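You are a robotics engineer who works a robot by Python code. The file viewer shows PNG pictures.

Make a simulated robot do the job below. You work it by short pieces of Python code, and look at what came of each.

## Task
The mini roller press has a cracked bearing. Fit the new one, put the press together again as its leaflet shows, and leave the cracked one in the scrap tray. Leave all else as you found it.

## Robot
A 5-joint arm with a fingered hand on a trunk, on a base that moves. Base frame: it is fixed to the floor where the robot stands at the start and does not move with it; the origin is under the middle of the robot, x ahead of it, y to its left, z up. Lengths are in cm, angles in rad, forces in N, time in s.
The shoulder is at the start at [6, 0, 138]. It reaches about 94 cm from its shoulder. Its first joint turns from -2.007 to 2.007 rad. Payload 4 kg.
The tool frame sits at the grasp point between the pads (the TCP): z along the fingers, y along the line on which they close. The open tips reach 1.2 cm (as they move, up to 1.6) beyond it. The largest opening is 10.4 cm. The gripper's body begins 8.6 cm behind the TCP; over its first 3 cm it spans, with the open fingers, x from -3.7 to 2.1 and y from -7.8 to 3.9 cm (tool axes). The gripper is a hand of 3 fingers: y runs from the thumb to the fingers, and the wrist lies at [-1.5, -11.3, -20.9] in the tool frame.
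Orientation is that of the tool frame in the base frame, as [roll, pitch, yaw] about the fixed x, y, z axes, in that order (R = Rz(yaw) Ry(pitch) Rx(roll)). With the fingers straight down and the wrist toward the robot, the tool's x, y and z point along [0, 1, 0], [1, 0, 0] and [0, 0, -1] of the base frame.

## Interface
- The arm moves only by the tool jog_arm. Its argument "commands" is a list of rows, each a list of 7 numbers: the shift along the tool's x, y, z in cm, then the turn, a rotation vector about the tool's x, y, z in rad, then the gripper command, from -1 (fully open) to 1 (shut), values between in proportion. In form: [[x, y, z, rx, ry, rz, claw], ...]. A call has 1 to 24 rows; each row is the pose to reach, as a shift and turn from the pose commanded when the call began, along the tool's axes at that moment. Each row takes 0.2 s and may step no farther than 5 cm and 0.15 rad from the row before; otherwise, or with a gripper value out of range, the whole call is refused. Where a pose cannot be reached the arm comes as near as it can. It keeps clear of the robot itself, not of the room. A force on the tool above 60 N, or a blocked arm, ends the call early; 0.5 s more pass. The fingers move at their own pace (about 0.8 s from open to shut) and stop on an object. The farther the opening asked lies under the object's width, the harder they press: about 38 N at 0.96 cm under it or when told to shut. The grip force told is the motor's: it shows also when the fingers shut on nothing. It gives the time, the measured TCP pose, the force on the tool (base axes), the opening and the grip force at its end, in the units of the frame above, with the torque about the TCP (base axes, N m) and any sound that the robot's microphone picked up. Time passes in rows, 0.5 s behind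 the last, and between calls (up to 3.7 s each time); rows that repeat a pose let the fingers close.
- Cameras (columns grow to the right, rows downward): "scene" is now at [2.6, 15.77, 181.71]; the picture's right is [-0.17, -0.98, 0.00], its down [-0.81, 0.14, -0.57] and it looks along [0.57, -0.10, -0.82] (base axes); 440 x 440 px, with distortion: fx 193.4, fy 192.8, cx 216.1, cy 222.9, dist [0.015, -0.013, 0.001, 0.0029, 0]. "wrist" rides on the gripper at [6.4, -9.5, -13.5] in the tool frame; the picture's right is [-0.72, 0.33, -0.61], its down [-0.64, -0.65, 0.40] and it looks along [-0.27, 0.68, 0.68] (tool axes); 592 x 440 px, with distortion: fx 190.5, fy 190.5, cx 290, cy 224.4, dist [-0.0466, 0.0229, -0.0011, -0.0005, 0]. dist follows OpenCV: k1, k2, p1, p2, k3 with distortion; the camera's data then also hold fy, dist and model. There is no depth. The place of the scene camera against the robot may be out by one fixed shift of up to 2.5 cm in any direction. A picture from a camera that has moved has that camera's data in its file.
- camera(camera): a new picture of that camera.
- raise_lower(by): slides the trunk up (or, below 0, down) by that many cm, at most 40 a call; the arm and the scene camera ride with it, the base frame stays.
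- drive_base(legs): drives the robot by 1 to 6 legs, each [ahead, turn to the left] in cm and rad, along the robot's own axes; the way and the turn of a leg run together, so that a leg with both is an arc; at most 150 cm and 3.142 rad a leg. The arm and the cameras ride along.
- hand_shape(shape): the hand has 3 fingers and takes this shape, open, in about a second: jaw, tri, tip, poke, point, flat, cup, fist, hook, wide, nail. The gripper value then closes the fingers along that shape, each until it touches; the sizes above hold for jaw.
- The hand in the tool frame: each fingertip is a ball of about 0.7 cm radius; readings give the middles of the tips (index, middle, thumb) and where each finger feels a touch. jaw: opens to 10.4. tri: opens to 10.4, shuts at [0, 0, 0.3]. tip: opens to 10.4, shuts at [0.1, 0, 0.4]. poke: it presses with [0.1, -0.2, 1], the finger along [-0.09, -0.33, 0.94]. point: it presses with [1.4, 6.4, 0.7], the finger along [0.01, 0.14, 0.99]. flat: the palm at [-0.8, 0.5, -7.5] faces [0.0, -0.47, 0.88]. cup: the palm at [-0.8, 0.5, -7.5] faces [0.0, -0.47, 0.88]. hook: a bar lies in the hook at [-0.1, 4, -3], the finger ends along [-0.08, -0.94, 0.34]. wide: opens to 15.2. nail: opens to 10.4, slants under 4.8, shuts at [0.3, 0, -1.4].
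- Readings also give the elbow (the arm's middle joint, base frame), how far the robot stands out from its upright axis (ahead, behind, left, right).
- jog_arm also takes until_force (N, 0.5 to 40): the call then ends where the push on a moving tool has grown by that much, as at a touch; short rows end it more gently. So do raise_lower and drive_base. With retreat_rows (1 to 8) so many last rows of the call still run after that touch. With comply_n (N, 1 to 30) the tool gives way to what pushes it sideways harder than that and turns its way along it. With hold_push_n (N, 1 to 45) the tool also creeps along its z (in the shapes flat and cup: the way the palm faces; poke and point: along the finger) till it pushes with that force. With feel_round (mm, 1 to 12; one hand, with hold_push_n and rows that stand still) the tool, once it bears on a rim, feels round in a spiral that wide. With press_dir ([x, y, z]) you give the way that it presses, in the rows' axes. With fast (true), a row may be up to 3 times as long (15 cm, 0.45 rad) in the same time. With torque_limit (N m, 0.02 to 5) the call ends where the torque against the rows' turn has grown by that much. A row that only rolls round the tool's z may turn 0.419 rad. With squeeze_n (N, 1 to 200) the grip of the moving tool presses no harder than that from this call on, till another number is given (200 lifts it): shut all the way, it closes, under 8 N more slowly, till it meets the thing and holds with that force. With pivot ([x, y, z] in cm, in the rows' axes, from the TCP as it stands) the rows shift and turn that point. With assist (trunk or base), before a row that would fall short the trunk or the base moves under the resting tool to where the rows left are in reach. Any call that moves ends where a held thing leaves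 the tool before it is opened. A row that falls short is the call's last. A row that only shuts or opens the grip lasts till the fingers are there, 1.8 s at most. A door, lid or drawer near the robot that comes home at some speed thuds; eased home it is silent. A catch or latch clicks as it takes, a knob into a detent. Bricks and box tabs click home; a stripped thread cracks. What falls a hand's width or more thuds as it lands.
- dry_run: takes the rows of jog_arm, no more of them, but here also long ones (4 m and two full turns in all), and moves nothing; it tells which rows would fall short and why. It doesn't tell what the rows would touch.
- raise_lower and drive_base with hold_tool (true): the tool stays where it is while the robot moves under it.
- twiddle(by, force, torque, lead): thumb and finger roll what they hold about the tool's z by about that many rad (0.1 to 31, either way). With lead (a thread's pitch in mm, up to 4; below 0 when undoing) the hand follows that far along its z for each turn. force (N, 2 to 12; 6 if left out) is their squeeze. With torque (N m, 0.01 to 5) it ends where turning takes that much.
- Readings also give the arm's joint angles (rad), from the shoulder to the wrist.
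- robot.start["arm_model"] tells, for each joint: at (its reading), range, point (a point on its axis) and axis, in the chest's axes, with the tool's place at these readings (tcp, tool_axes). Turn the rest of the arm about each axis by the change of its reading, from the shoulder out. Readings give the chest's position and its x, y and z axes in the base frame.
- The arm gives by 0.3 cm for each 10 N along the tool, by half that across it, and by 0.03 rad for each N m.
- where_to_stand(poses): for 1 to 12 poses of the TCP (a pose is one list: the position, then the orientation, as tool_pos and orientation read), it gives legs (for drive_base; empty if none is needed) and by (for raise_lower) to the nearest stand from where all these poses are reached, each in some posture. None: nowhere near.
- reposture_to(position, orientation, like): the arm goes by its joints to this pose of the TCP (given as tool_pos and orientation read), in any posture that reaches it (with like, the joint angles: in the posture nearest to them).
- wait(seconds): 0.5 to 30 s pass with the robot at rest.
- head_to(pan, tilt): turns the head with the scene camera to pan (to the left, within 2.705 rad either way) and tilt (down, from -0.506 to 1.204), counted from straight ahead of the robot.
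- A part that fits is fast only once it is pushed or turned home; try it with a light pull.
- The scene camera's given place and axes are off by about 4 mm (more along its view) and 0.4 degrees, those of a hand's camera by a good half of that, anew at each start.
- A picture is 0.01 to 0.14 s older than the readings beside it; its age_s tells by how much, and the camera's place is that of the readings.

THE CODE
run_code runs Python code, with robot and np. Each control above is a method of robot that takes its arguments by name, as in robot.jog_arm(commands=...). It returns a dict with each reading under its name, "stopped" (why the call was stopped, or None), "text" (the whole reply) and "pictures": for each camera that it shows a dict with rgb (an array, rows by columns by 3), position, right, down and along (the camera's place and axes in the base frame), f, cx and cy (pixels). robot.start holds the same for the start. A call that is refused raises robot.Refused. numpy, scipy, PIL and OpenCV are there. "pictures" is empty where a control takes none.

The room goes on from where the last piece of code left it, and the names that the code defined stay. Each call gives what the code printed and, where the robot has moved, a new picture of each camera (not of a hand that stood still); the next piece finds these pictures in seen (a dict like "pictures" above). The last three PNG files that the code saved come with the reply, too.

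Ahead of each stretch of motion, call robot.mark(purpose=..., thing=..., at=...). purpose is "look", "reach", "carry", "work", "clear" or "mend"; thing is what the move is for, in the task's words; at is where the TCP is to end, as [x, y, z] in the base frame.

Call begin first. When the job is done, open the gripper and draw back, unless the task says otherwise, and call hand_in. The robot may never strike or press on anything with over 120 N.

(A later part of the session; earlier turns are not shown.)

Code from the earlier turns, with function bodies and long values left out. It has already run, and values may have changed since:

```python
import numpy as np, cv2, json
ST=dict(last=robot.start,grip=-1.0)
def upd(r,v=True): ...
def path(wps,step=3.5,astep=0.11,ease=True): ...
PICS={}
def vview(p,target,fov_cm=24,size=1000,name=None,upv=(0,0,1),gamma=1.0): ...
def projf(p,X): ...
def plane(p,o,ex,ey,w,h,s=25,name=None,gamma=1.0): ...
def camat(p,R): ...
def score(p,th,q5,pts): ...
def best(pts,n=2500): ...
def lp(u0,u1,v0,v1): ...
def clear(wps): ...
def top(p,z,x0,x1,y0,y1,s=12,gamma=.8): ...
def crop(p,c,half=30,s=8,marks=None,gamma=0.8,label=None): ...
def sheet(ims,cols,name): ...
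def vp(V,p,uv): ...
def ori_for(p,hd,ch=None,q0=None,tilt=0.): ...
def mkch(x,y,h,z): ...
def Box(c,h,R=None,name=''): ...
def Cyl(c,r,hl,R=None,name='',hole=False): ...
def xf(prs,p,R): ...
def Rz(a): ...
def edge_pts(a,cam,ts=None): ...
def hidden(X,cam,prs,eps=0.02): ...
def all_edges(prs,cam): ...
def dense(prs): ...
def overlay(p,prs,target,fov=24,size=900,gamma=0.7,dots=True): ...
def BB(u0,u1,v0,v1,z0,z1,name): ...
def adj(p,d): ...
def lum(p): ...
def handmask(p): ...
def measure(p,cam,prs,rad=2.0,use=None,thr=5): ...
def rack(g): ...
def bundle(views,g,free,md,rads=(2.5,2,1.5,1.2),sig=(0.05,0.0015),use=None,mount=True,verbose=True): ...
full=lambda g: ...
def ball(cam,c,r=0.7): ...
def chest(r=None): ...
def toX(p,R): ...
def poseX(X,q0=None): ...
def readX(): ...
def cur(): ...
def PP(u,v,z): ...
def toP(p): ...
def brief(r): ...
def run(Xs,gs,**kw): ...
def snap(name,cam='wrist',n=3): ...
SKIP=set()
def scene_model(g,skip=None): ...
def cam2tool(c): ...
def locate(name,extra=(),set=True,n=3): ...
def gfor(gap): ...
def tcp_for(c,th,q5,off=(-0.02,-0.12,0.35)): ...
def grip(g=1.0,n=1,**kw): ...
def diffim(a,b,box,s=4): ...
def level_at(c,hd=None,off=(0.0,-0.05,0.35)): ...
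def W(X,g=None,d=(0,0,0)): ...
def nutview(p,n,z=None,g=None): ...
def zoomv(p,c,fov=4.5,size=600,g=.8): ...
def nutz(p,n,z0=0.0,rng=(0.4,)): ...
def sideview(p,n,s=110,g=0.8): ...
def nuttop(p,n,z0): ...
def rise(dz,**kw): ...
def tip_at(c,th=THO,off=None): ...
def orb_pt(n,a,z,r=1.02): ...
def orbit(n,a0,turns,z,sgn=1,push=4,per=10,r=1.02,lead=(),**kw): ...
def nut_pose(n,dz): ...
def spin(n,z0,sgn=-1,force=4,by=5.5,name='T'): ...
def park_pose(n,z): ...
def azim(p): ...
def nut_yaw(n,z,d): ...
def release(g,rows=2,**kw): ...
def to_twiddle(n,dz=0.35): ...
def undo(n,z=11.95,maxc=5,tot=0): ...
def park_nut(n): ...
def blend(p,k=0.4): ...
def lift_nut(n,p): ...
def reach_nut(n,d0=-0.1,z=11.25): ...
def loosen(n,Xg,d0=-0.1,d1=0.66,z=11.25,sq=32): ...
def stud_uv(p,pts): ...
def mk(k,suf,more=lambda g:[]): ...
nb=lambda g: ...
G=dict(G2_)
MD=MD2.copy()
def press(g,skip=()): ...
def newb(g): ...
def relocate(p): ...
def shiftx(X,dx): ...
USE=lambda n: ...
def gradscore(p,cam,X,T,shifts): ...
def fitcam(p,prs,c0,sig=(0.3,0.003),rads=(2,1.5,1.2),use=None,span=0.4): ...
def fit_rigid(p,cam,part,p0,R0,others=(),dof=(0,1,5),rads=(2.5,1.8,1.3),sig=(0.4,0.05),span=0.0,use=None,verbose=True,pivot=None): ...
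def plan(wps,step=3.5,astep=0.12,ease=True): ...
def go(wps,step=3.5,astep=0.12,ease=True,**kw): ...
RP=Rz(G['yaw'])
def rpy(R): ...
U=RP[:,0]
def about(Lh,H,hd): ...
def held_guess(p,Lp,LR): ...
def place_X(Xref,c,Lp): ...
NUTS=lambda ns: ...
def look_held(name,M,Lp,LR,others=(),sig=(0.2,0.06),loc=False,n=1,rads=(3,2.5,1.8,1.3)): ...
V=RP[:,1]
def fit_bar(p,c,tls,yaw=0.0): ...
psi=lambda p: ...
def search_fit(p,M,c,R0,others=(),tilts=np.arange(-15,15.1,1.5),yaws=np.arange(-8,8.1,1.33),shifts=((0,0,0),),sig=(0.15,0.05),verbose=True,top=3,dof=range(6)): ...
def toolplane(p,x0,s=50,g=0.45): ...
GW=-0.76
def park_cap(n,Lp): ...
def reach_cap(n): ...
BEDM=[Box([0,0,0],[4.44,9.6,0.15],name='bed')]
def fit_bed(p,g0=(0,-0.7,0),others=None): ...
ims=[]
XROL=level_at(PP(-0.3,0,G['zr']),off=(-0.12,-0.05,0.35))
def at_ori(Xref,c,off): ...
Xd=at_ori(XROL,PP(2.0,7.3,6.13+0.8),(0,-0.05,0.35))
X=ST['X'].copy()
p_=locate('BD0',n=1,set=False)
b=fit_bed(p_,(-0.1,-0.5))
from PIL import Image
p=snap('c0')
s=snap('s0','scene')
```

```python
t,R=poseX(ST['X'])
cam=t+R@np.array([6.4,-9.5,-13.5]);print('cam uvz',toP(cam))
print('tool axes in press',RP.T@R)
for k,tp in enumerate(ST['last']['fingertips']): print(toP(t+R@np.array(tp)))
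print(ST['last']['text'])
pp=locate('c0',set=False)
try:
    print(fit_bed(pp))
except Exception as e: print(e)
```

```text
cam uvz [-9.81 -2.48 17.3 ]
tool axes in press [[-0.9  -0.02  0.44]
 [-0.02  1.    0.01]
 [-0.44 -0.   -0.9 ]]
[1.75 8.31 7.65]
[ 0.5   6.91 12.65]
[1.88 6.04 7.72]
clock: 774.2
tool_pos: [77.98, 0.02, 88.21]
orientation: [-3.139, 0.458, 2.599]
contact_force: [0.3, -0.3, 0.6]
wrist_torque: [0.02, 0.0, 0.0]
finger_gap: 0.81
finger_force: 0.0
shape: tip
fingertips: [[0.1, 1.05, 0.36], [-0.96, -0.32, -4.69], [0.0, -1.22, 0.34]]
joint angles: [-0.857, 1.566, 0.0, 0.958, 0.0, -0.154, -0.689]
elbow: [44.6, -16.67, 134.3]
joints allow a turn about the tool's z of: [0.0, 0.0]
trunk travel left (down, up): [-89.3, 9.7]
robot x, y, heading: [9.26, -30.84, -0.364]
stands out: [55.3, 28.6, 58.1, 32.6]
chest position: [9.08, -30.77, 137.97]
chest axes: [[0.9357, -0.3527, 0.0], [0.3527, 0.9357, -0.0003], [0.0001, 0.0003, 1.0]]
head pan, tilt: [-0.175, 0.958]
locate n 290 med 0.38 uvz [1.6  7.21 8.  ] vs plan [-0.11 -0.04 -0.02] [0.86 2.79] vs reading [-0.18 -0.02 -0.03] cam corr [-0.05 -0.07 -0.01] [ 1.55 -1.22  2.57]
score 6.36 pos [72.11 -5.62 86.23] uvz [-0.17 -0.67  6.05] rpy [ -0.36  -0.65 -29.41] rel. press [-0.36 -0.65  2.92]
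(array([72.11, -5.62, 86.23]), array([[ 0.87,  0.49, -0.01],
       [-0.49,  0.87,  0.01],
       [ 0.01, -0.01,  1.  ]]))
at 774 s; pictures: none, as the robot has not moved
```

```python
robot.mark(purpose='mend',thing='bed of the press',at=list(ST['X'][:3]+RP@np.array([0.6,0.6,-0.9])))
blend(pp,0.5)
X0=ST['X'].copy()
Xs=[X0+np.r_[0,0,-d,0,0] for d in (0.3,0.55,0.75,0.95,1.15,1.35)]
r=run(Xs,[0.85]*len(Xs),until_force=3)
print(r['text'])
pp=locate('c1',set=False)
fit_bed(pp)
```

```text
t 775.6 stop stopped in row 5: the force on the tool changed by as much as was asked; the commanded pose now lies on the row's line, as far along as the tool got | uvz [1.82 7.12 7.38] F [0.2, -0.5, 0.7] T [-0.01, 0.04, 0.04] gap 0.77 grip 0.2 tips [0.1, 1.05, 0.36] [0.0, -1.09, 0.34]
    {'touch': [[0.41, 1.2, 1.24], None, [0.3, -1.51, 1.3]], "joints allow a turn about the tool's z of": [0.0, 0.0], 'stopped in row 5': "the force on the tool changed by as much as was asked; the commanded pose now lies on the row's line, as far along as the tool got"}
clock: 775.6
tool_pos: [77.96, -0.1, 87.56]
orientation: [-3.141, 0.46, 2.598]
contact_force: [0.2, -0.5, 0.7]
wrist_torque: [-0.01, 0.04, 0.04]
finger_gap: 0.77
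finger_force: 0.2
shape: tip
fingertips: [[0.1, 1.05, 0.36], [-0.96, -0.32, -4.69], [0.0, -1.09, 0.34]]
touch: [[0.41, 1.2, 1.24], -, [0.3, -1.51, 1.3]]
joint angles: [-0.855, 1.59, 0.0, 0.925, 0.0, -0.147, -0.689]
elbow: [44.51, -17.27, 133.57]
joints allow a turn about the tool's z of: [0.0, 0.0]
trunk travel left (down, up): [-89.3, 9.7]
robot x, y, heading: [9.26, -30.84, -0.364]
stands out: [55.4, 28.6, 58.1, 32.6]
chest position: [9.06, -30.79, 137.97]
chest axes: [[0.9357, -0.3528, 0.0001], [0.3528, 0.9357, -0.0001], [-0.0001, 0.0001, 1.0]]
head pan, tilt: [-0.175, 0.958]
stopped in row 5: the force on the tool changed by as much as was asked; the commanded pose now lies on the row's line, as far along as the tool got
locate n 263 med 0.36 uvz [1.7  7.31 7.38] vs plan [-0.12  0.19 -0.  ] [0.05 3.39] vs reading [-0.12  0.19 -0.  ] cam corr [-0.03  0.01 -0.02] [-0.66 -0.4   4.05]
score 6.36 pos [72.16 -5.57 86.23] uvz [-0.16 -0.61  6.06] rpy [ -0.42  -0.72 -29.42] rel. press [-0.42 -0.72  2.91]
at 776 s; pictures: scene, wrist
```

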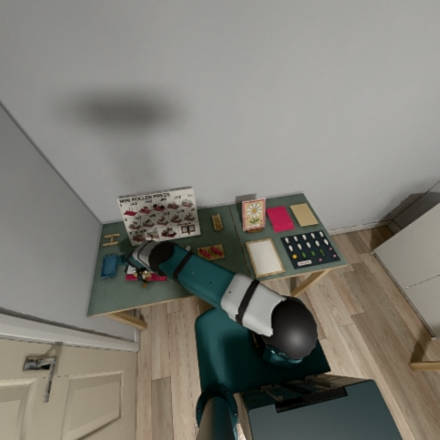

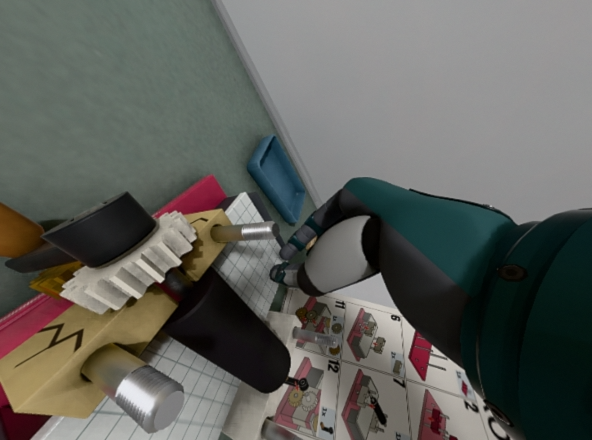

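```python
X0=ST['X'].copy()
D=RP@np.array([0.62,0.55,0])
Xs=[X0+np.r_[0,0,-0.1,0,0]]+[X0+np.r_[D*k+[0,0,-0.13],0,0] for k in (0.2,0.45,0.7,0.9,1,1,1)]
r=run(Xs,[0.85]*len(Xs))
pp=locate('c2',set=False)
fit_bed(pp,(0,-0.3,0))
```

```text
t 777.3 stop None | uvz [2.37 7.87 7.43] F [0.0, -0.6, 5.2] T [0.05, 0.01, -0.03] gap 0.77 grip 0.0 tips [0.1, 1.05, 0.36] [0.0, -1.23, 0.3]
    {'mean force': [-0.64, -0.74, 4.65], 'touch': [[0.45, 1.32, 1.23], None, [0.35, -1.55, 1.28]], "joints allow a turn about the tool's z of": [0.0, 0.0]}
locate n 240 med 0.34 uvz [2.24 7.83 7.38] vs plan [-0.2   0.16  0.13] [-3.28  0.29] vs reading [-0.12 -0.04 -0.05] cam corr [-0.21 -0.   -0.07] [1.21 1.86 2.14]
score 6.62 pos [72.34 -5.5  86.22] uvz [-0.05 -0.45  6.04] rpy [  0.05  -0.19 -29.9 ] rel. press [ 0.05 -0.19  2.43]
at 777 s; pictures: scene, wrist
```

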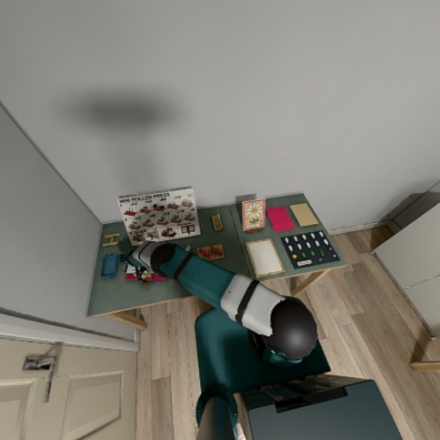

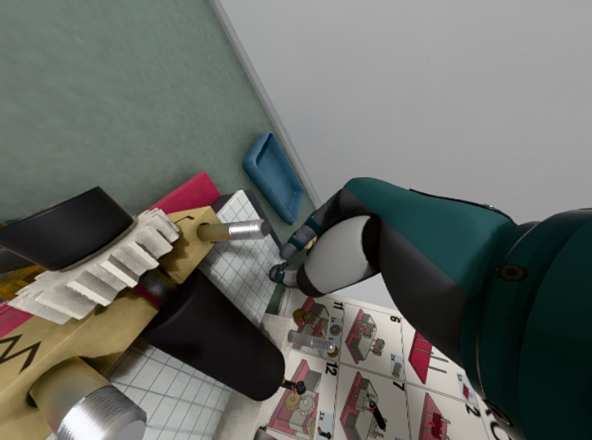

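```python
ims=[]
for nm in ('c1','c2'):
    p=PICS[nm];c=dict(p['cam']);c['rgb']=p['rgb']
    im=plane(c,PP(7,12,6.2),-V,-U,24,14,s=40,gamma=0.8).copy()
    for u in (-4.79,4.79): 
        y=int((7-u)*40);cv2.line(im,(0,y),(959,y),(0,255,0),1)
    for v in (-9.6,0,9.6):
        x=int((12-v)*40);cv2.line(im,(x,0),(x,559),(0,255,0),1)
    ims.append(im)
sheet(ims,1,'a.png')
```

```text
at 777 s; pictures: a.png
```

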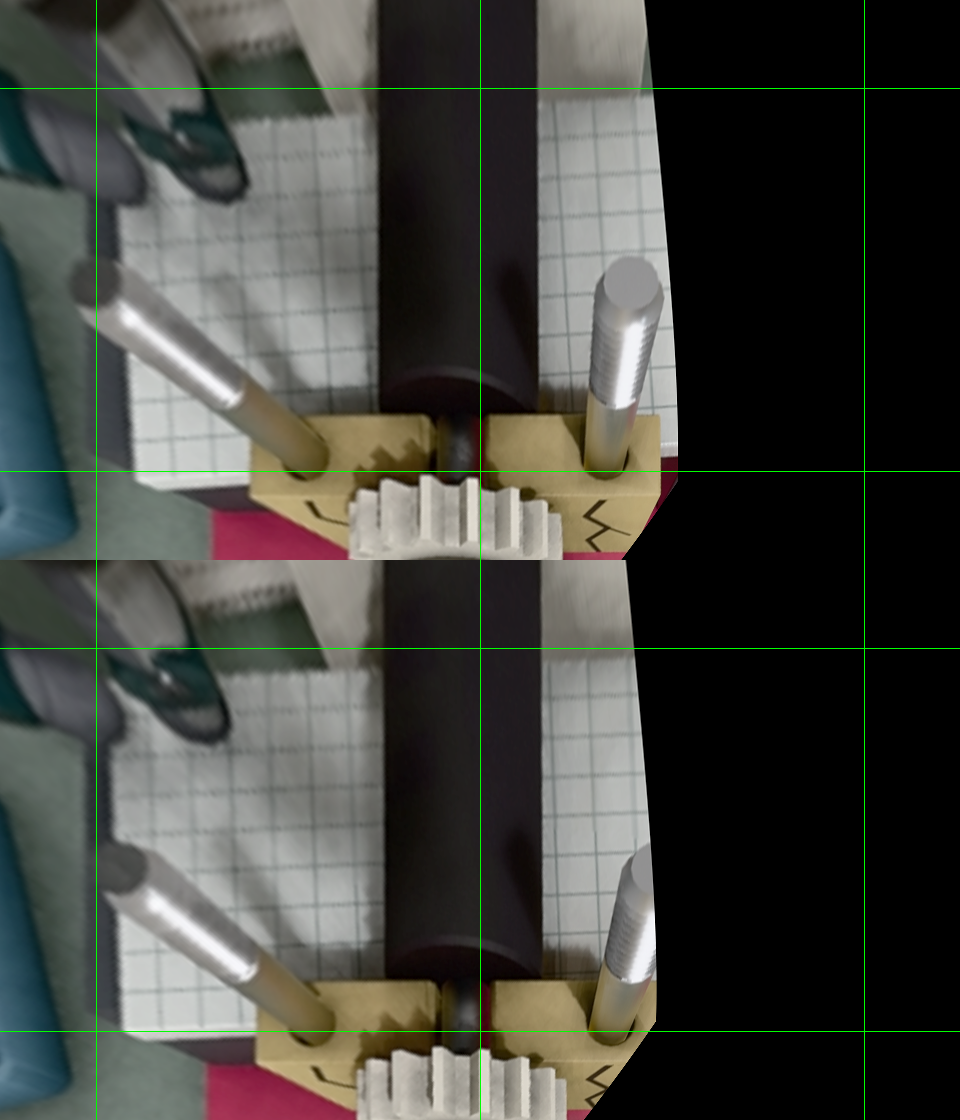

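```python
X0=ST['X'].copy()
D=RP@np.array([0.55,0.42,0])
Xs=[X0+np.r_[D*k+[0,0,-0.02],0,0] for k in (0.25,0.55,0.85,1,1,1)]
r=run(Xs,[0.85]*len(Xs))
pp=locate('c3',set=False)
fit_bed(pp,(0,-0.2,0))
def bedview(nms,name='a.png',z=6.2):
    ims=[]
    for nm in nms:
        p=PICS[nm];c=dict(p['cam']);c['rgb']=p['rgb']
        im=plane(c,PP(7,12,z),-V,-U,24,14,s=40,gamma=0.8).copy()
        for u in (-4.79,4.79): 
            y=int((7-u)*40);cv2.line(im,(0,y),(959,y),(0,255,0),1)
        for v in (-9.6,0,9.6):
            x=int((12-v)*40);cv2.line(im,(x,0),(x,559),(0,255,0),1)
        ims.append(im)
    sheet(ims,1,name)
bedview(['c2','c3'])
```

```text
t 778.9 stop None | uvz [3.12 8.26 7.4 ] F [-0.8, 0.5, 3.5] T [-0.03, 0.03, -0.01] gap 0.69 grip 0.1 tips [0.1, 1.05, 0.36] [-0.1, -1.22, 0.36]
    {'mean force': [-1.02, -0.01, 3.35], 'touch': [None, None, [0.3, -1.47, 1.16]], "joints allow a turn about the tool's z of": [0.0, 0.0]}
locate n 208 med 0.35 uvz [2.9  8.26 7.33] vs plan [-0.09  0.16  0.1 ] [-0.16 -1.55] vs reading [-0.22 -0.   -0.07] cam corr [-0.11 -0.07 -0.04] [-0.16  0.91  3.4 ]
score 7.35 pos [72.5  -5.17 86.25] uvz [-0.09 -0.08  6.07] rpy [ -0.4   -0.58 -32.53] rel. press [-0.4  -0.58 -0.2 ]
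at 779 s; pictures: scene, wrist, a.png
```

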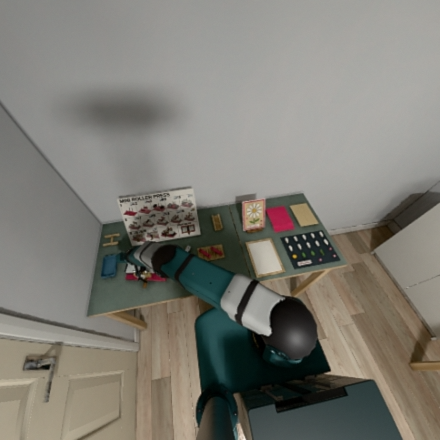

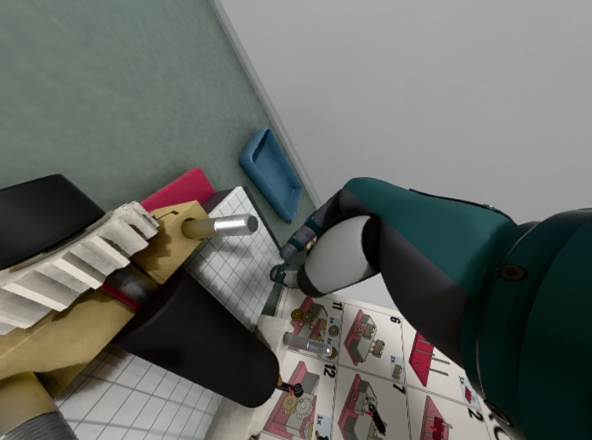

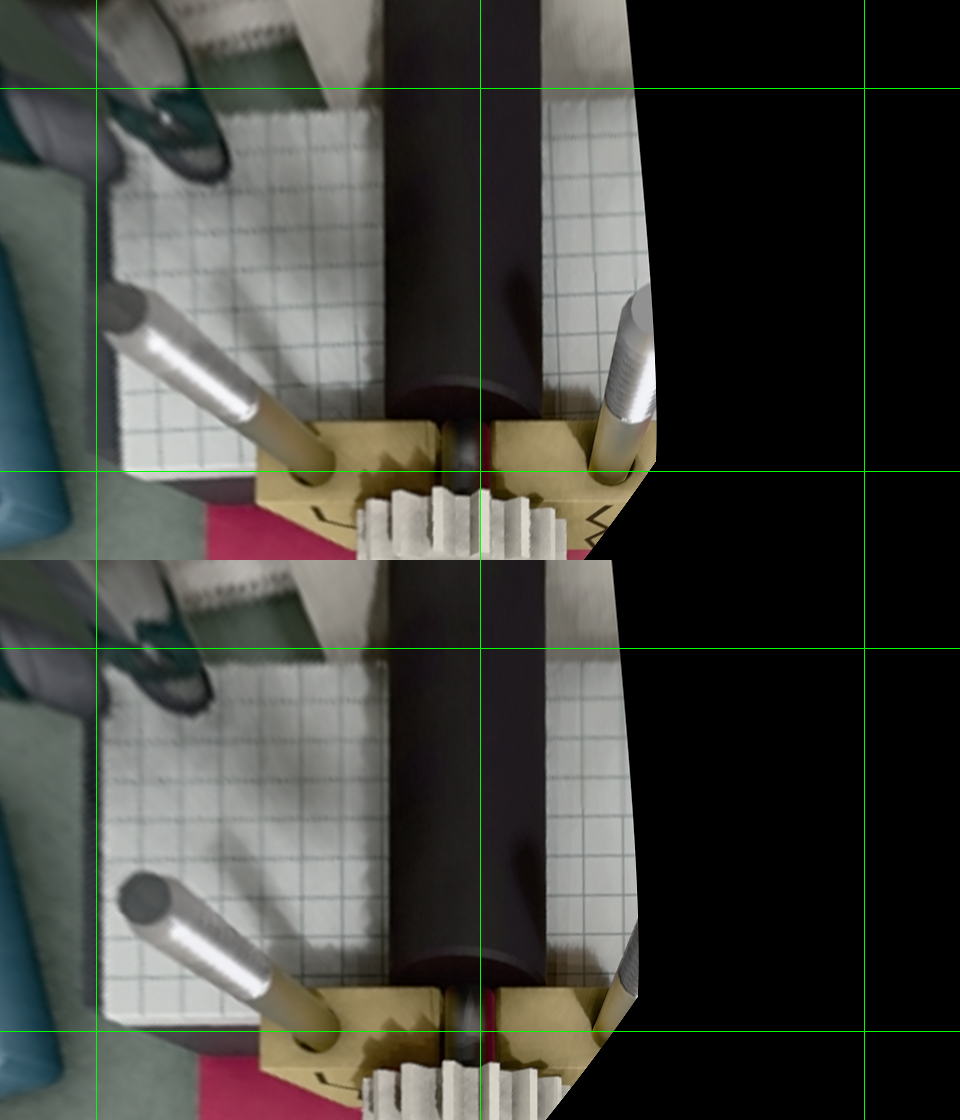

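```python
blend(pp,0.5)
XROL=level_at(PP(-0.35,0,7.62))
print(XROL,toP(XROL[:3]))
robot.mark(purpose='reach',thing='upper roller',at=list(XROL[:3]))
X0=ST['X'].copy()
r=go([W(X0,0.85,(0,0,2.0)),W(X0,0.6,RP@np.array([-1.2,-2.0,4.2])),W(XROL,0.3,(0,0,4.2))])
r=upd(robot.hand_shape(shape='jaw'),False);ST['grip']=-1;brief(r);print(r['fingertips'])
pp=locate('r0',set=False)
Image.fromarray(pp['rgb']).resize((1184,880),Image.LANCZOS).save('w.png')
```

```text
[72.21 -4.83 88.11  2.37 -0.69] [-0.51  0.05  7.93]
t 780.3 stop None | uvz [-0.62  0.2  12.17] F [-0.1, 0.5, -0.2] T [0.0, 0.03, -0.02] gap 3.35 grip 0.1 tips [-0.03, 2.51, 0.37] [0.04, -2.59, 0.19]
    {"joints allow a turn about the tool's z of": [0.0, 0.0]}
t 781.2 stop None | uvz [-0.42  0.11 12.27] F [0.4, 0.0, -0.4] T [0.02, -0.03, -0.01] gap 10.09 grip 0.0 tips [0.65, 5.76, 0.22] [-0.03, -5.96, 0.13]
[[0.65, 5.76, 0.22], [-1.01, 5.44, 0.4], [-0.03, -5.96, 0.13]]
locate n 348 med 0.28 uvz [-0.6   0.29 12.  ] vs plan [-0.07  0.22 -0.14] [0.02 0.56] vs reading [-0.18  0.19 -0.27] cam corr [-0.04 -0.04  0.15] [-0.22 -1.52 -0.49]
at 781 s; pictures: scene, wrist, w.png
```

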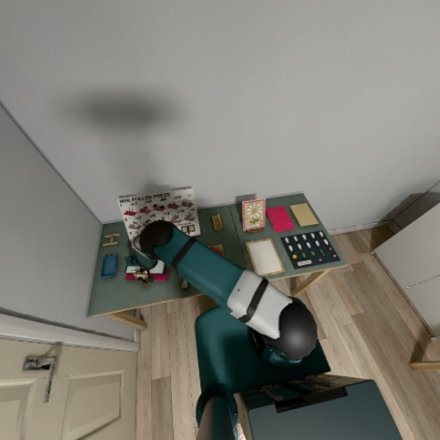

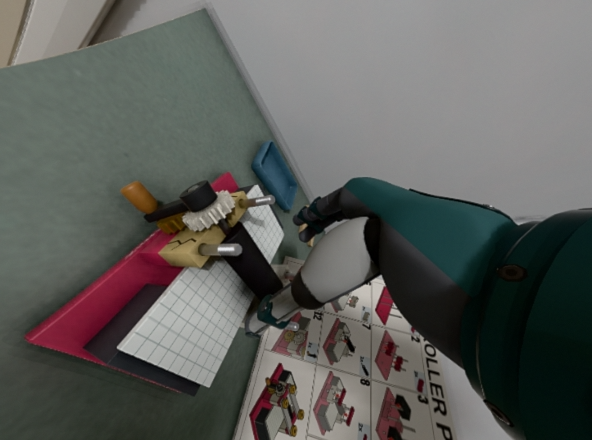

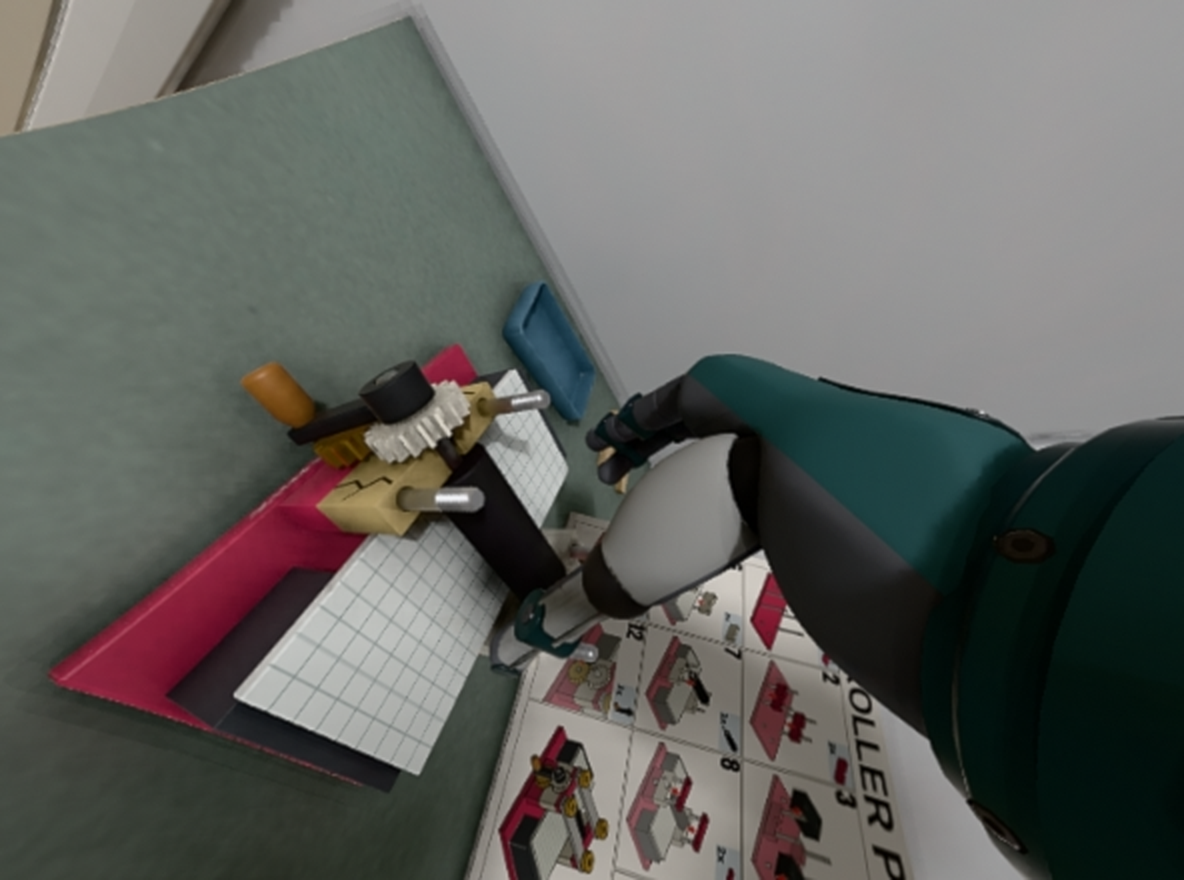

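```python
p=PICS['r0'];c=dict(p['cam']);c['rgb']=p['rgb']
ims=[]
for u in (-7.6,-9.2,-12):
    im=plane(c,PP(u,5,11),-V,np.array([0,0,-1.]),10,11,s=40,gamma=0.8).copy()
    cv2.line(im,(200,0),(200,439),(0,255,0),1)
    for z in (7.89,3.5): y=int((11-z)*40);cv2.line(im,(0,y),(399,y),(0,255,0),1)
    ims.append(im)
sheet(ims,3,'a.png')
vview(c,PP(-7,0,6),14,900,'b.png',gamma=0.8)
print([k for k in PICS])
```

```text
['S0', 'W0', 'A1', 'SA', 'B1', 'SB', 'C1', 'C2', 'D1', 'D2', 'E1', 'E2', 'E3', 'E4', 'E5', 'E6', 'E7', 'E8', 'E9', 'E10', 'E11', 'E12', 'E13', 'E14', 'E15', 'E16', 'E17', 'E18', 'E19_0', 'E19_1', 'E20', 'E21', 'E22', 'E23', 'E24', 'E25', 'E26', 'E27', 'F0', 'F1', 'O0', 'O1', 'O2', 'F2', 'F3', 'N1', 'N2', 'G1', 'G2', 'TFL0', 'TFL1', 'TFL2', 'PFL', 'GBR', 'SIDE', 'TBR0', 'TBR1', 'TBR2', 'PBR', 'GBL', 'SIDE2', 'H1', 'H2', 'SIDE3', 'TBL0', 'TBL1', 'TBL2', 'H3', 'TBL3', 'PBL', 'BR0', 'BR1', 'BR2', 'BR3', 'BR4', 'BR5', 'BL0', 'BL1', 'BL2', 'BL3', 'BL4', 'CF0', 'CF1', 'CF2', 'CPF', 'C0B', 'CB2', 'CPB', 'BD0', 'c0', 's0', 'c1', 'c2', 'c3', 'r0']
at 781 s; pictures: a.png, b.png
```

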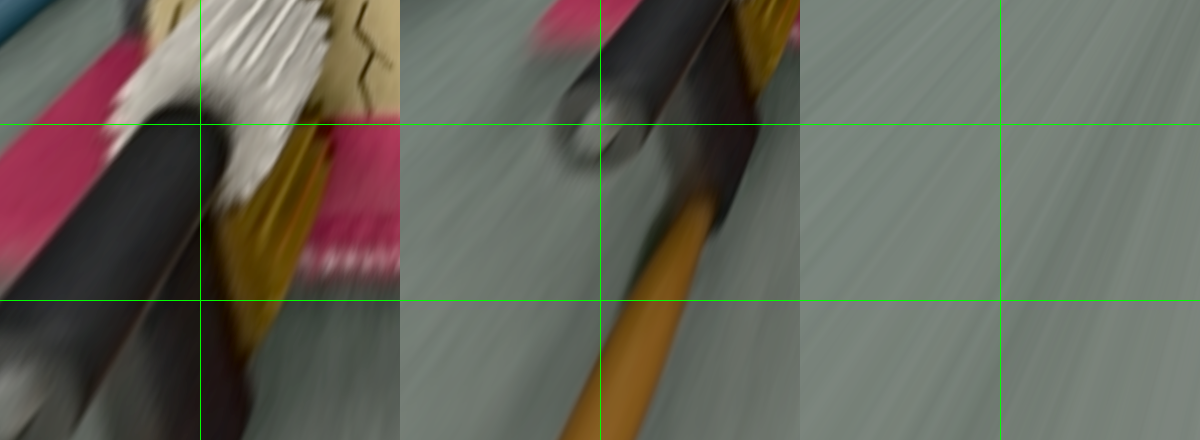

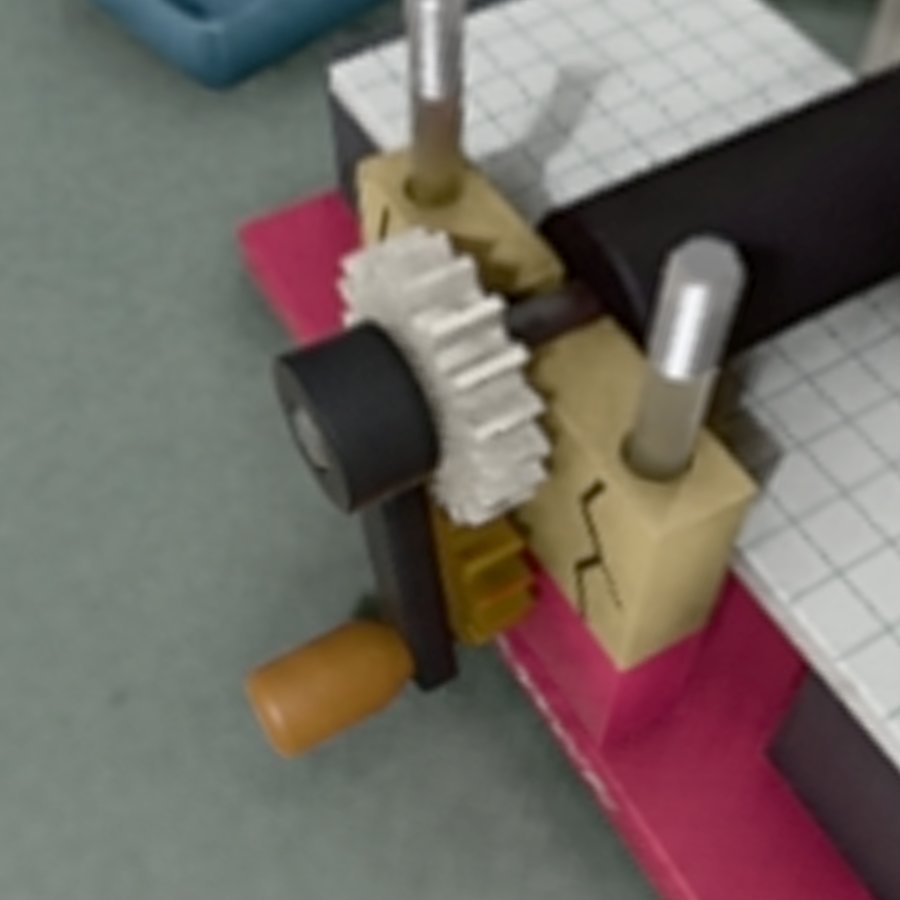

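```python
ims=[];VV={}
for nm in ('r0','BD0','CF0','C0B','BL0','SIDE3','BR0','H3','CB2'):
    p=PICS[nm];c=dict(p.get('cam',adj(p,MD)));c['rgb']=p['rgb']
    Vv=vview(c,PP(-9,0,5),12,400,None,gamma=0.8);VV[nm]=Vv;im=Vv['rgb'].copy()
    cv2.putText(im,nm+str(toP(c['position']).round(0)),(5,15),0,.5,(255,255,255),1)
    for X in (PP(-9.2,0,7.89),PP(-11.3,0,3.4),PP(-8.6,0,3.4)):
        u=projf(Vv,X[None])[0];cv2.drawMarker(im,(int(u[0]),int(u[1])),(0,255,0),0,9,1)
    ims.append(im)
sheet(ims,3,'a.png')
```

```text
at 781 s; pictures: a.png
```

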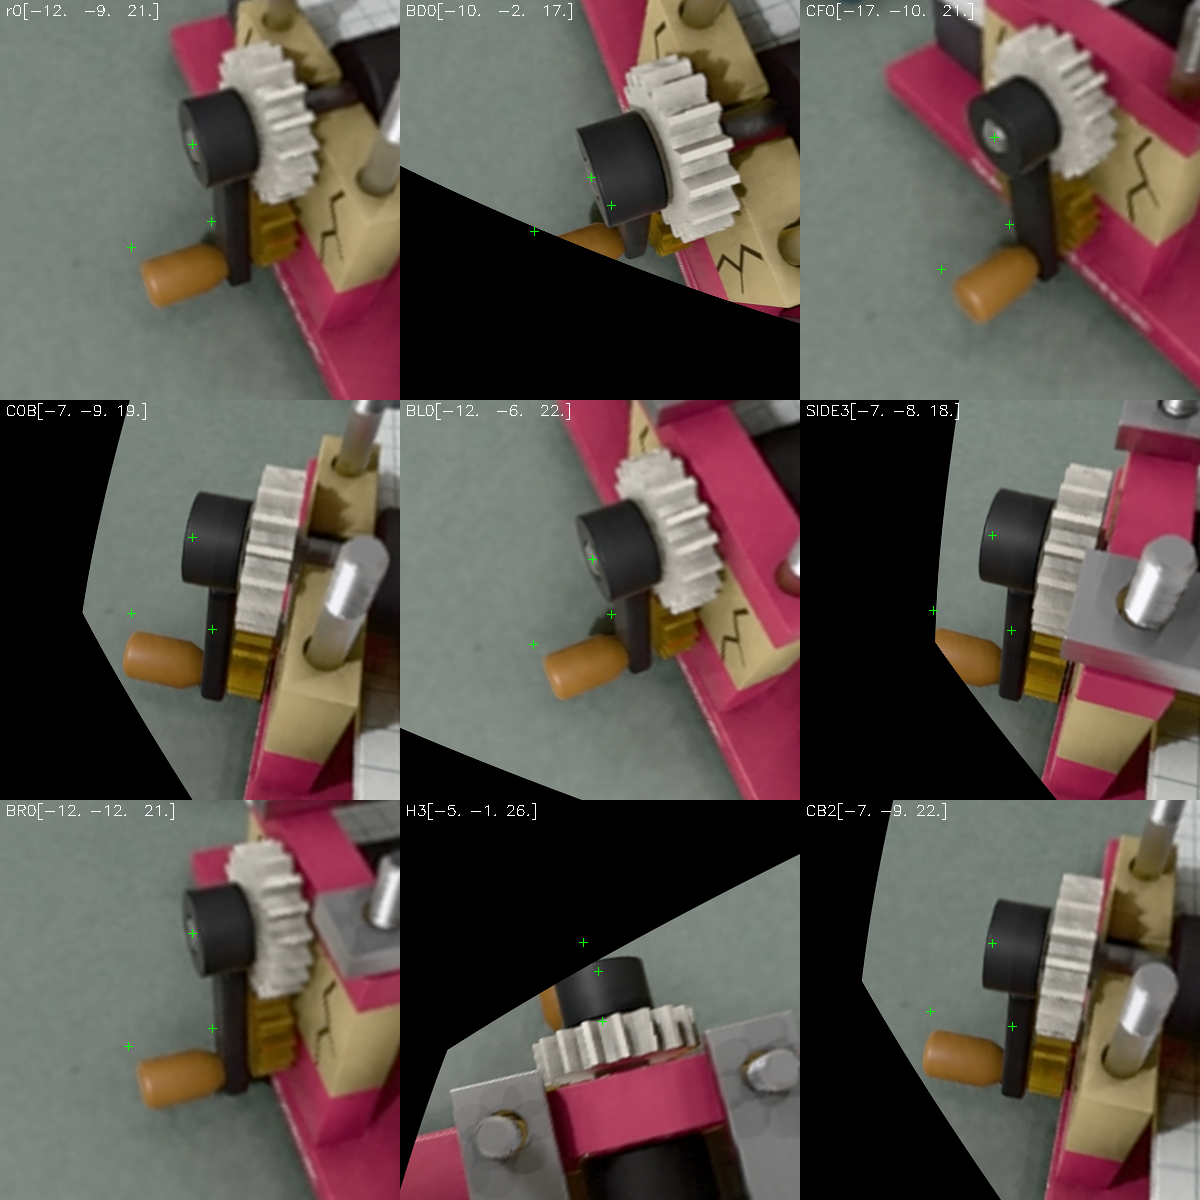

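```python
def ray(Vv,u): 
    d=Vv['along']*Vv['f']+(u[0]-Vv['cx'])*Vv['right']+(u[1]-Vv['cy'])*Vv['down'];return Vv['position'],d/np.linalg.norm(d)
def tri(rs):
    A=sum(np.eye(3)-np.outer(d,d) for o,d in rs);b=sum((np.eye(3)-np.outer(d,d))@o for o,d in rs);x=np.linalg.solve(A,b)
    return x,[round(float(np.linalg.norm(np.cross(x-o,d))),2) for o,d in rs]
x,e=tri([ray(VV[k],u) for k,u in dict(r0=(153,287),CF0=(172,304),BL0=(157,282),BR0=(145,287),C0B=(127,255),CB2=(127,253)).items()])
print(toP(x),e)
ims=[];V2={}
for nm in ('A1','B1','C1','C2','D1','D2','CPF','PFL','PBR','N2','BR5','CPB'):
    p=PICS[nm];c=dict(p.get('cam',adj(p,MD)));c['rgb']=p['rgb']
    Vv=vview(c,PP(-9,0,5),12,300,None,gamma=0.8);V2[nm]=Vv;im=Vv['rgb'].copy()
    cv2.putText(im,nm+str(toP(c['position']).round(0)),(5,15),0,.5,(255,255,255),1)
    for X in (PP(-9.2,0,7.89),x):
        u=projf(Vv,X[None])[0];cv2.drawMarker(im,(int(u[0]),int(u[1])),(0,255,0),0,9,1)
    ims.append(im)
sheet(ims,4,'a.png')
```

```text
[-11.09  -1.3    2.95] [0.06, 0.07, 0.07, 0.01, 0.02, 0.05]
at 781 s; pictures: a.png
```

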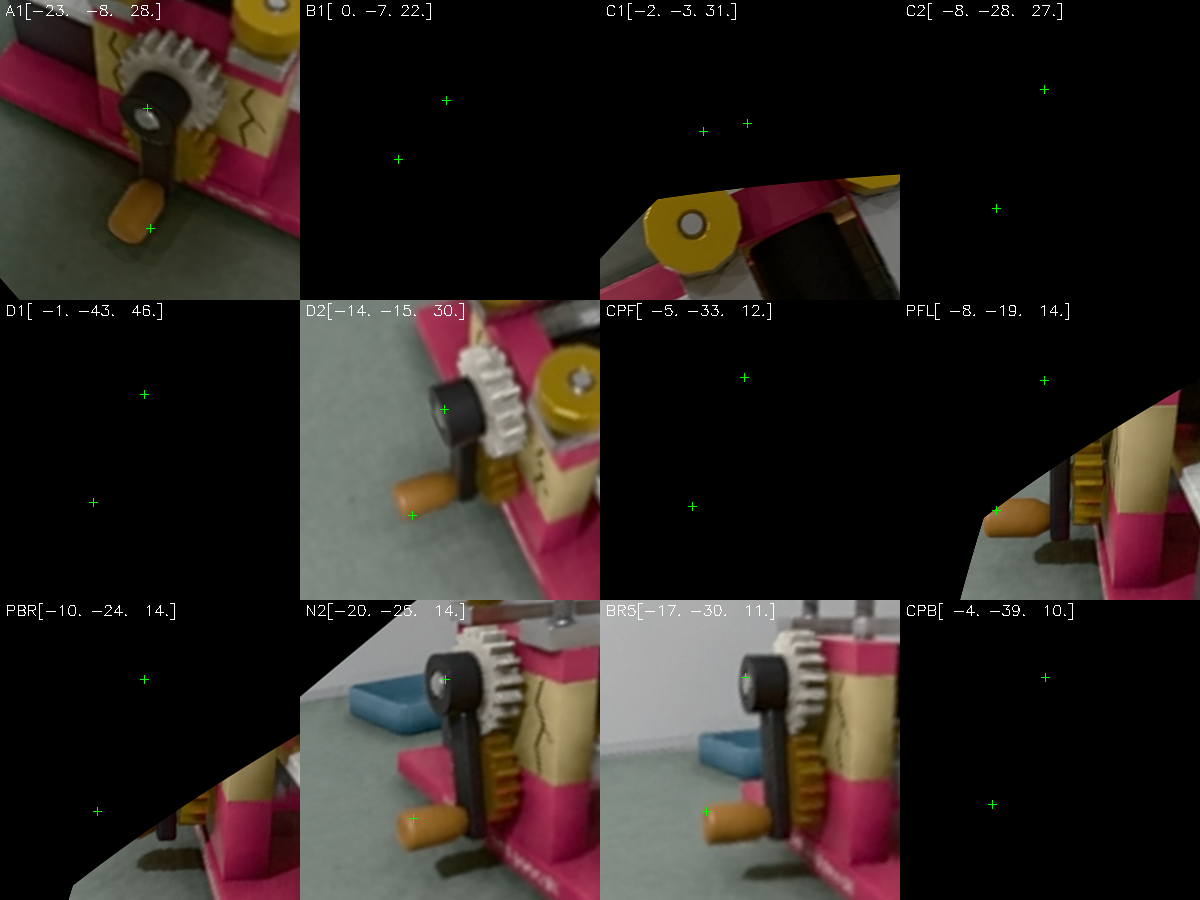

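```python
blend(pp,0.5)
r=go([W(XROL,-0.1,(0,0,2.6)),W(XROL,0.05,(0,0,1.2)),W(XROL,0.08)],step=1.0,until_force=3)
print(r['fingertips'])
pp=locate('r1',set=False)
Image.fromarray(pp['rgb']).resize((1184,880),Image.LANCZOS).save('w.png')
t,R=pp['loc']
for tp in r['fingertips']: print(toP(t+R@np.array(tp)))
```

```text
t 783.2 stop None | uvz [-0.32  0.16  7.98] F [1.4, -0.2, -0.2] T [-0.02, -0.03, 0.0] gap 4.85 grip 0.0 tips [0.59, 3.11, 0.42] [0.08, -3.21, 0.34]
    {"joints allow a turn about the tool's z of": [0.0, 0.0]}
[[0.59, 3.11, 0.42], [-1.15, 3.15, 0.34], [0.08, -3.21, 0.34]]
locate n 294 med 0.36 uvz [-0.52  0.19  8.  ] vs plan [-0.02  0.13  0.07] [-8.81  0.82] vs reading [-0.19  0.02  0.02] cam corr [-0.1  -0.08  0.09] [3.49 3.13 1.85]
[-0.86  3.3   7.39]
[0.66 3.34 8.24]
[-0.43 -3.02  7.63]
at 783 s; pictures: scene, wrist, w.png
```

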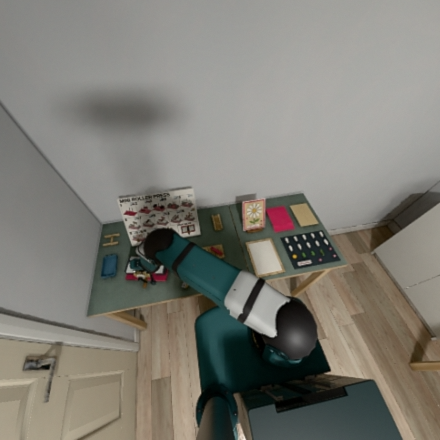

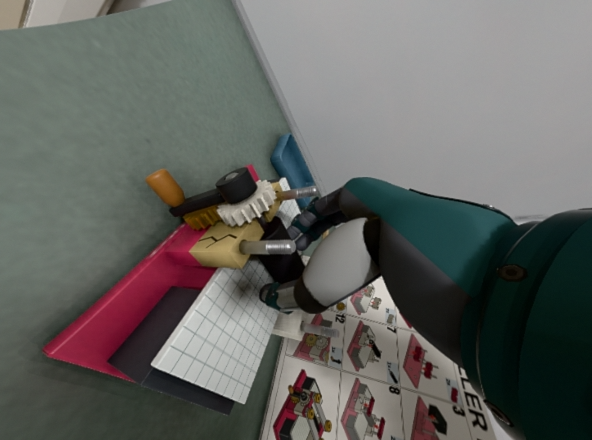

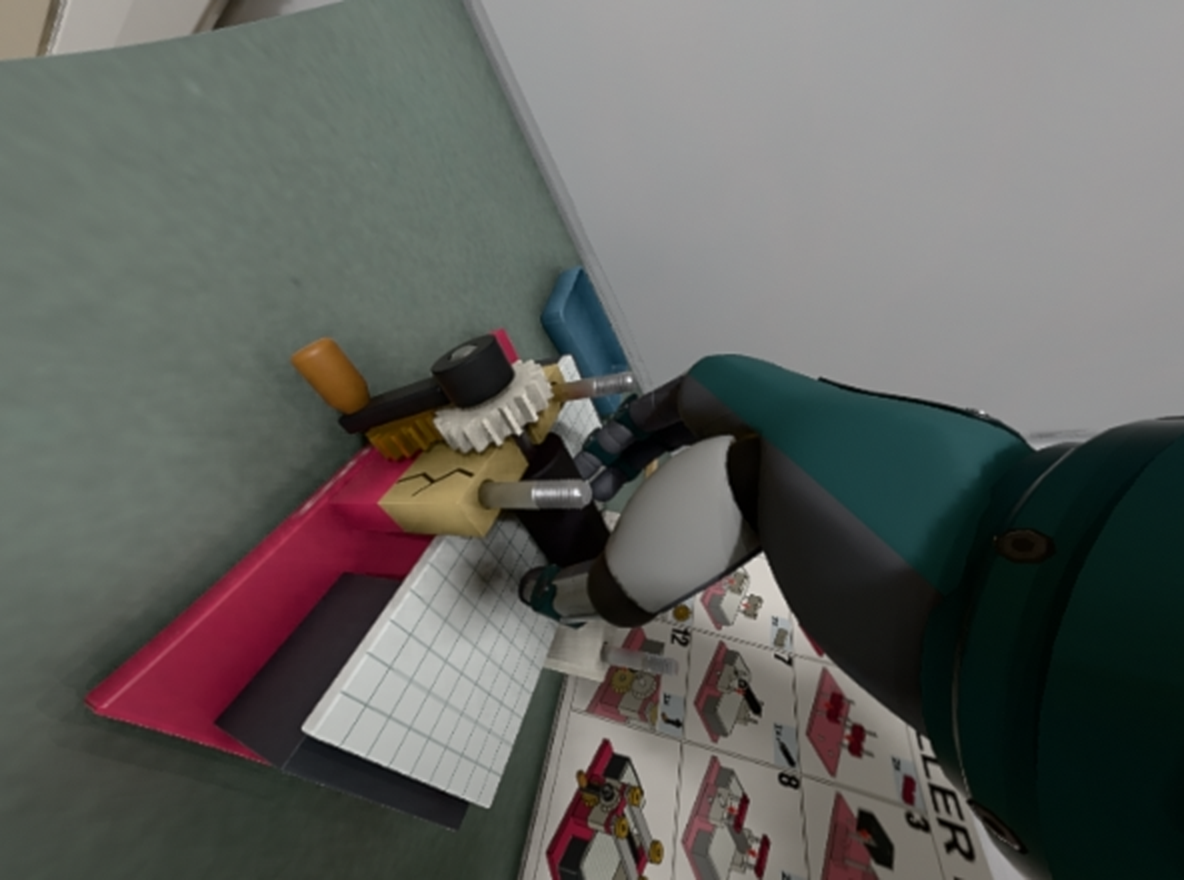

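```python
blend(pp,0.6)
r=run([XROL,XROL],[0.3,0.3])
r=grip(1.0,1,squeeze_n=24)
print(r['fingertips'])
r=grip(1.0,3)
X0=ST['X'].copy()
robot.mark(purpose='carry',thing='upper roller',at=list(XROL[:3]+RP@np.array([-0.4,-8.2,-0.1])))
r=run([X0+np.r_[0,0,d,0,0] for d in (0.15,0.35,0.55,0.55,0.55,0.55)],[1]*6,until_force=14)
print(r['fingertips'])
pp=locate('r2',set=False)
Image.fromarray(pp['rgb']).resize((1184,880),Image.LANCZOS).save('w.png')
```

```text
t 784.1 stop None | uvz [-0.36 -0.02  7.84] F [0.7, -0.5, 0.3] T [0.0, -0.02, -0.01] gap 3.61 grip 0.1 tips [0.58, 2.42, 0.37] [0.03, -2.48, 0.24]
    {"joints allow a turn about the tool's z of": [0.0, 0.0]}
t 785.3 stop None | uvz [-0.37 -0.02  7.82] F [1.3, 0.3, 0.5] T [0.02, -0.02, -0.03] gap 2.67 grip 24.3 tips [0.59, 2.05, 0.4] [-0.03, -2.08, 0.31]
    {'mean force': [0.23, 0.4, 0.16], 'touch': [[0.56, 1.49, 0.37], [-1.08, 1.6, 0.46], [-0.03, -1.58, 0.21]], "joints allow a turn about the tool's z of": [0.0, 0.0]}
[[0.59, 2.05, 0.4], [-1.11, 2.11, 0.4], [-0.03, -2.08, 0.31]]
t 786.3 stop None | uvz [-0.37 -0.01  7.79] F [-0.2, -0.7, -0.2] T [-0.03, 0.0, 0.06] gap 2.42 grip 24.2 tips [0.57, 1.92, 0.43] [-0.03, -2.08, 0.31]
    {'mean force': [-0.07, 0.38, 0.25], 'touch': [[0.51, 1.51, 0.32], [-1.12, 1.59, 0.42], [-0.02, -1.64, 0.18]], "joints allow a turn about the tool's z of": [0.0, 0.0]}
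t 788.0 stop None | uvz [-0.27  0.04  8.48] F [-0.1, -0.8, -3.7] T [0.01, -0.01, 0.0] gap 2.42 grip 24.2 tips [0.57, 1.92, 0.43] [-0.03, -2.08, 0.31]
    {'mean force': [-0.19, -0.22, -3.34], 'touch': [[0.55, 1.51, 0.3], [-1.2, 1.59, 0.42], [0.0, -1.64, 0.31]], "joints allow a turn about the tool's z of": [0.0, 0.0]}
[[0.57, 1.92, 0.43], [-1.12, 1.96, 0.44], [-0.03, -2.08, 0.31]]
locate n 261 med 0.31 uvz [-0.51  0.05  8.56] vs plan [-0.    0.    0.08] [ 6.36 -1.07] vs reading [-0.24  0.02  0.08] cam corr [ 0.07  0.12 -0.17] [ 4.93 -0.29  1.3 ]
at 790 s; pictures: scene, wrist, w.png
```

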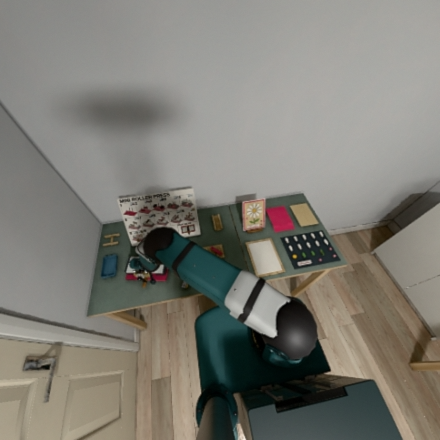

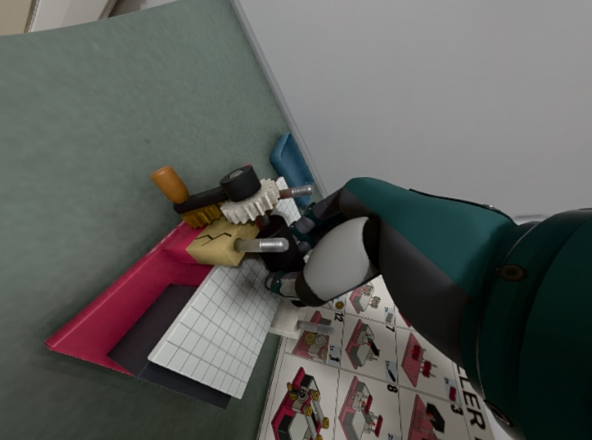

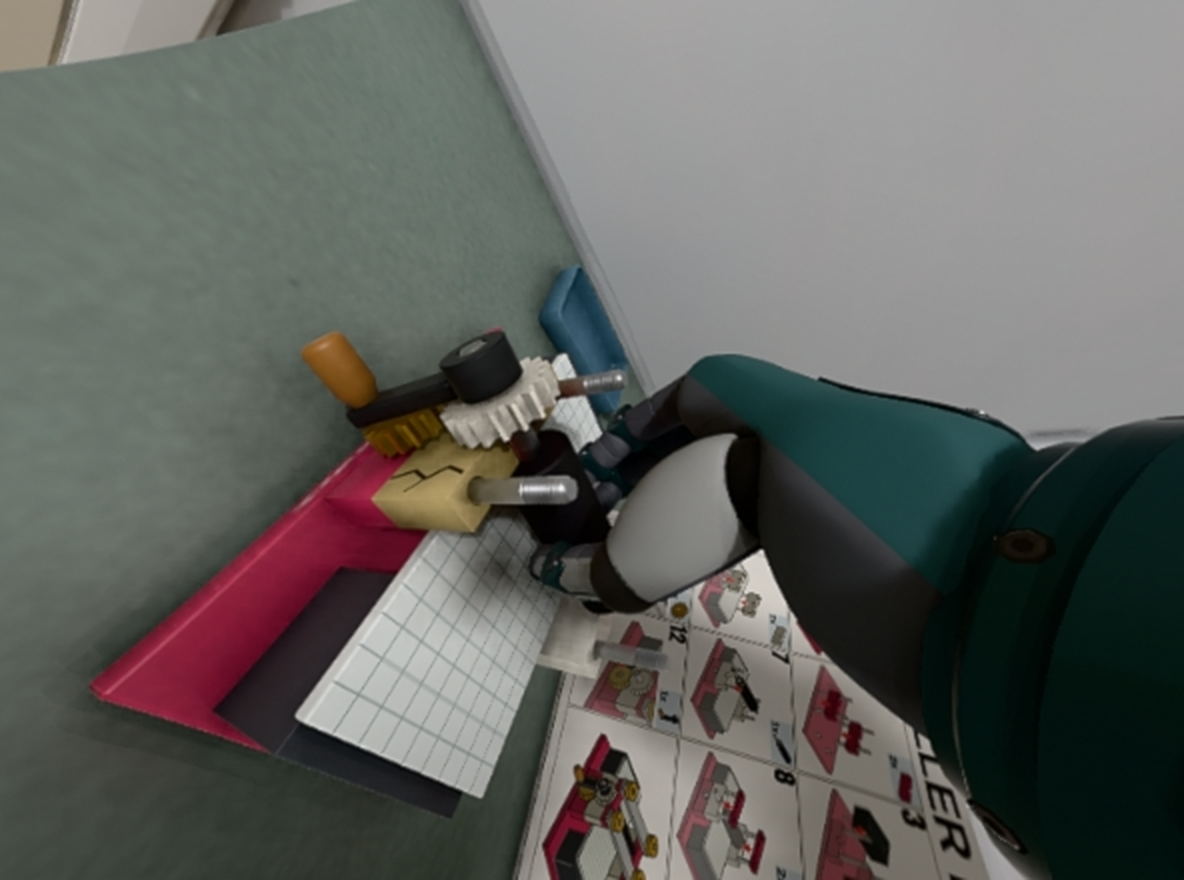

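```python
ROLM=[dict(a) for a in scene_model(G,set()) if a['name'] in('roller','hub','gear','shaft')]
print([(a['name']) for a in scene_model(G,set())])
print(ROLM[0])
XGR=X0.copy()
SKIP|={'roller','hub','gear','shaft'}
D=RP@np.array([-0.5,-8.15,0])
XPR=XGR+np.r_[D+[0,0,-0.12],0,0]
r=go([W(XGR,1,(0,0,3.0)),W(XGR,1,RP@np.array([0,-0.2,5.2])),W(XGR,1,RP@np.array([-0.05,-1.8,5.8])),W(XGR,1,RP@np.array([-0.15,-5.0,5.7])),W(XGR,1,RP@np.array([-0.4,-7.6,4.2])),W(XPR,1,(0,0,1.8)),W(XPR,1,(0,0,0.6))],step=1.6)
r=grip(1,3)
pp=locate('r3',set=False)
Image.fromarray(pp['rgb']).resize((1184,880),Image.LANCZOS).save('w.png')
```

```text
['base', 'bed', 'lowF', 'brgF', 'capF', 'nutFR', 'studFR', 'nutFL', 'studFL', 'lowB', 'brgB', 'capB', 'nutBR', 'studBR', 'nutBL', 'studBL', 'barR', 'supR', 'barL', 'supL', 'roller', 'hub', 'gear']
{'t': 'c', 'c': array([72.62, -5.14, 88.06]), 'r': np.float64(1.5695368940626548), 'hl': np.float64(4.682209872920418), 'R': array([[ 0.  ,  0.53,  0.85],
       [ 0.  ,  0.85, -0.53],
       [-1.  ,  0.  ,  0.  ]]), 'name': 'roller', 'hole': False}
t 797.0 stop None | uvz [-0.86 -8.22  8.55] F [-1.1, -0.2, -3.5] T [0.01, -0.02, -0.01] gap 2.38 grip 24.3 tips [0.57, 1.92, 0.43] [0.09, -2.08, 0.33]
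    {'touch': [[0.62, 1.64, 0.28], [-1.14, 1.62, 0.44], [0.0, -1.57, 0.18]], "joints allow a turn about the tool's z of": [0.0, 0.0]}
t 797.7 stop None | uvz [-0.87 -8.22  8.58] F [0.4, -0.2, -3.3] T [0.0, 0.0, -0.01] gap 2.36 grip 23.8 tips [0.57, 1.92, 0.43] [0.04, -2.03, 0.28]
    {'mean force': [0.11, 0.11, -3.17], 'touch': [[0.62, 1.52, 0.33], [-1.06, 1.56, 0.41], [0.01, -1.61, 0.21]], "joints allow a turn about the tool's z of": [0.0, 0.0]}
locate n 250 med 0.30 uvz [-1.06 -8.15  8.52] vs plan [-0.07 -0.03  0.08] [ 0.09 -1.32] vs reading [-0.19  0.07 -0.06] cam corr [-0.09 -0.03  0.01] [-1.59  1.6  -1.59]
at 798 s; pictures: scene, wrist, w.png
```

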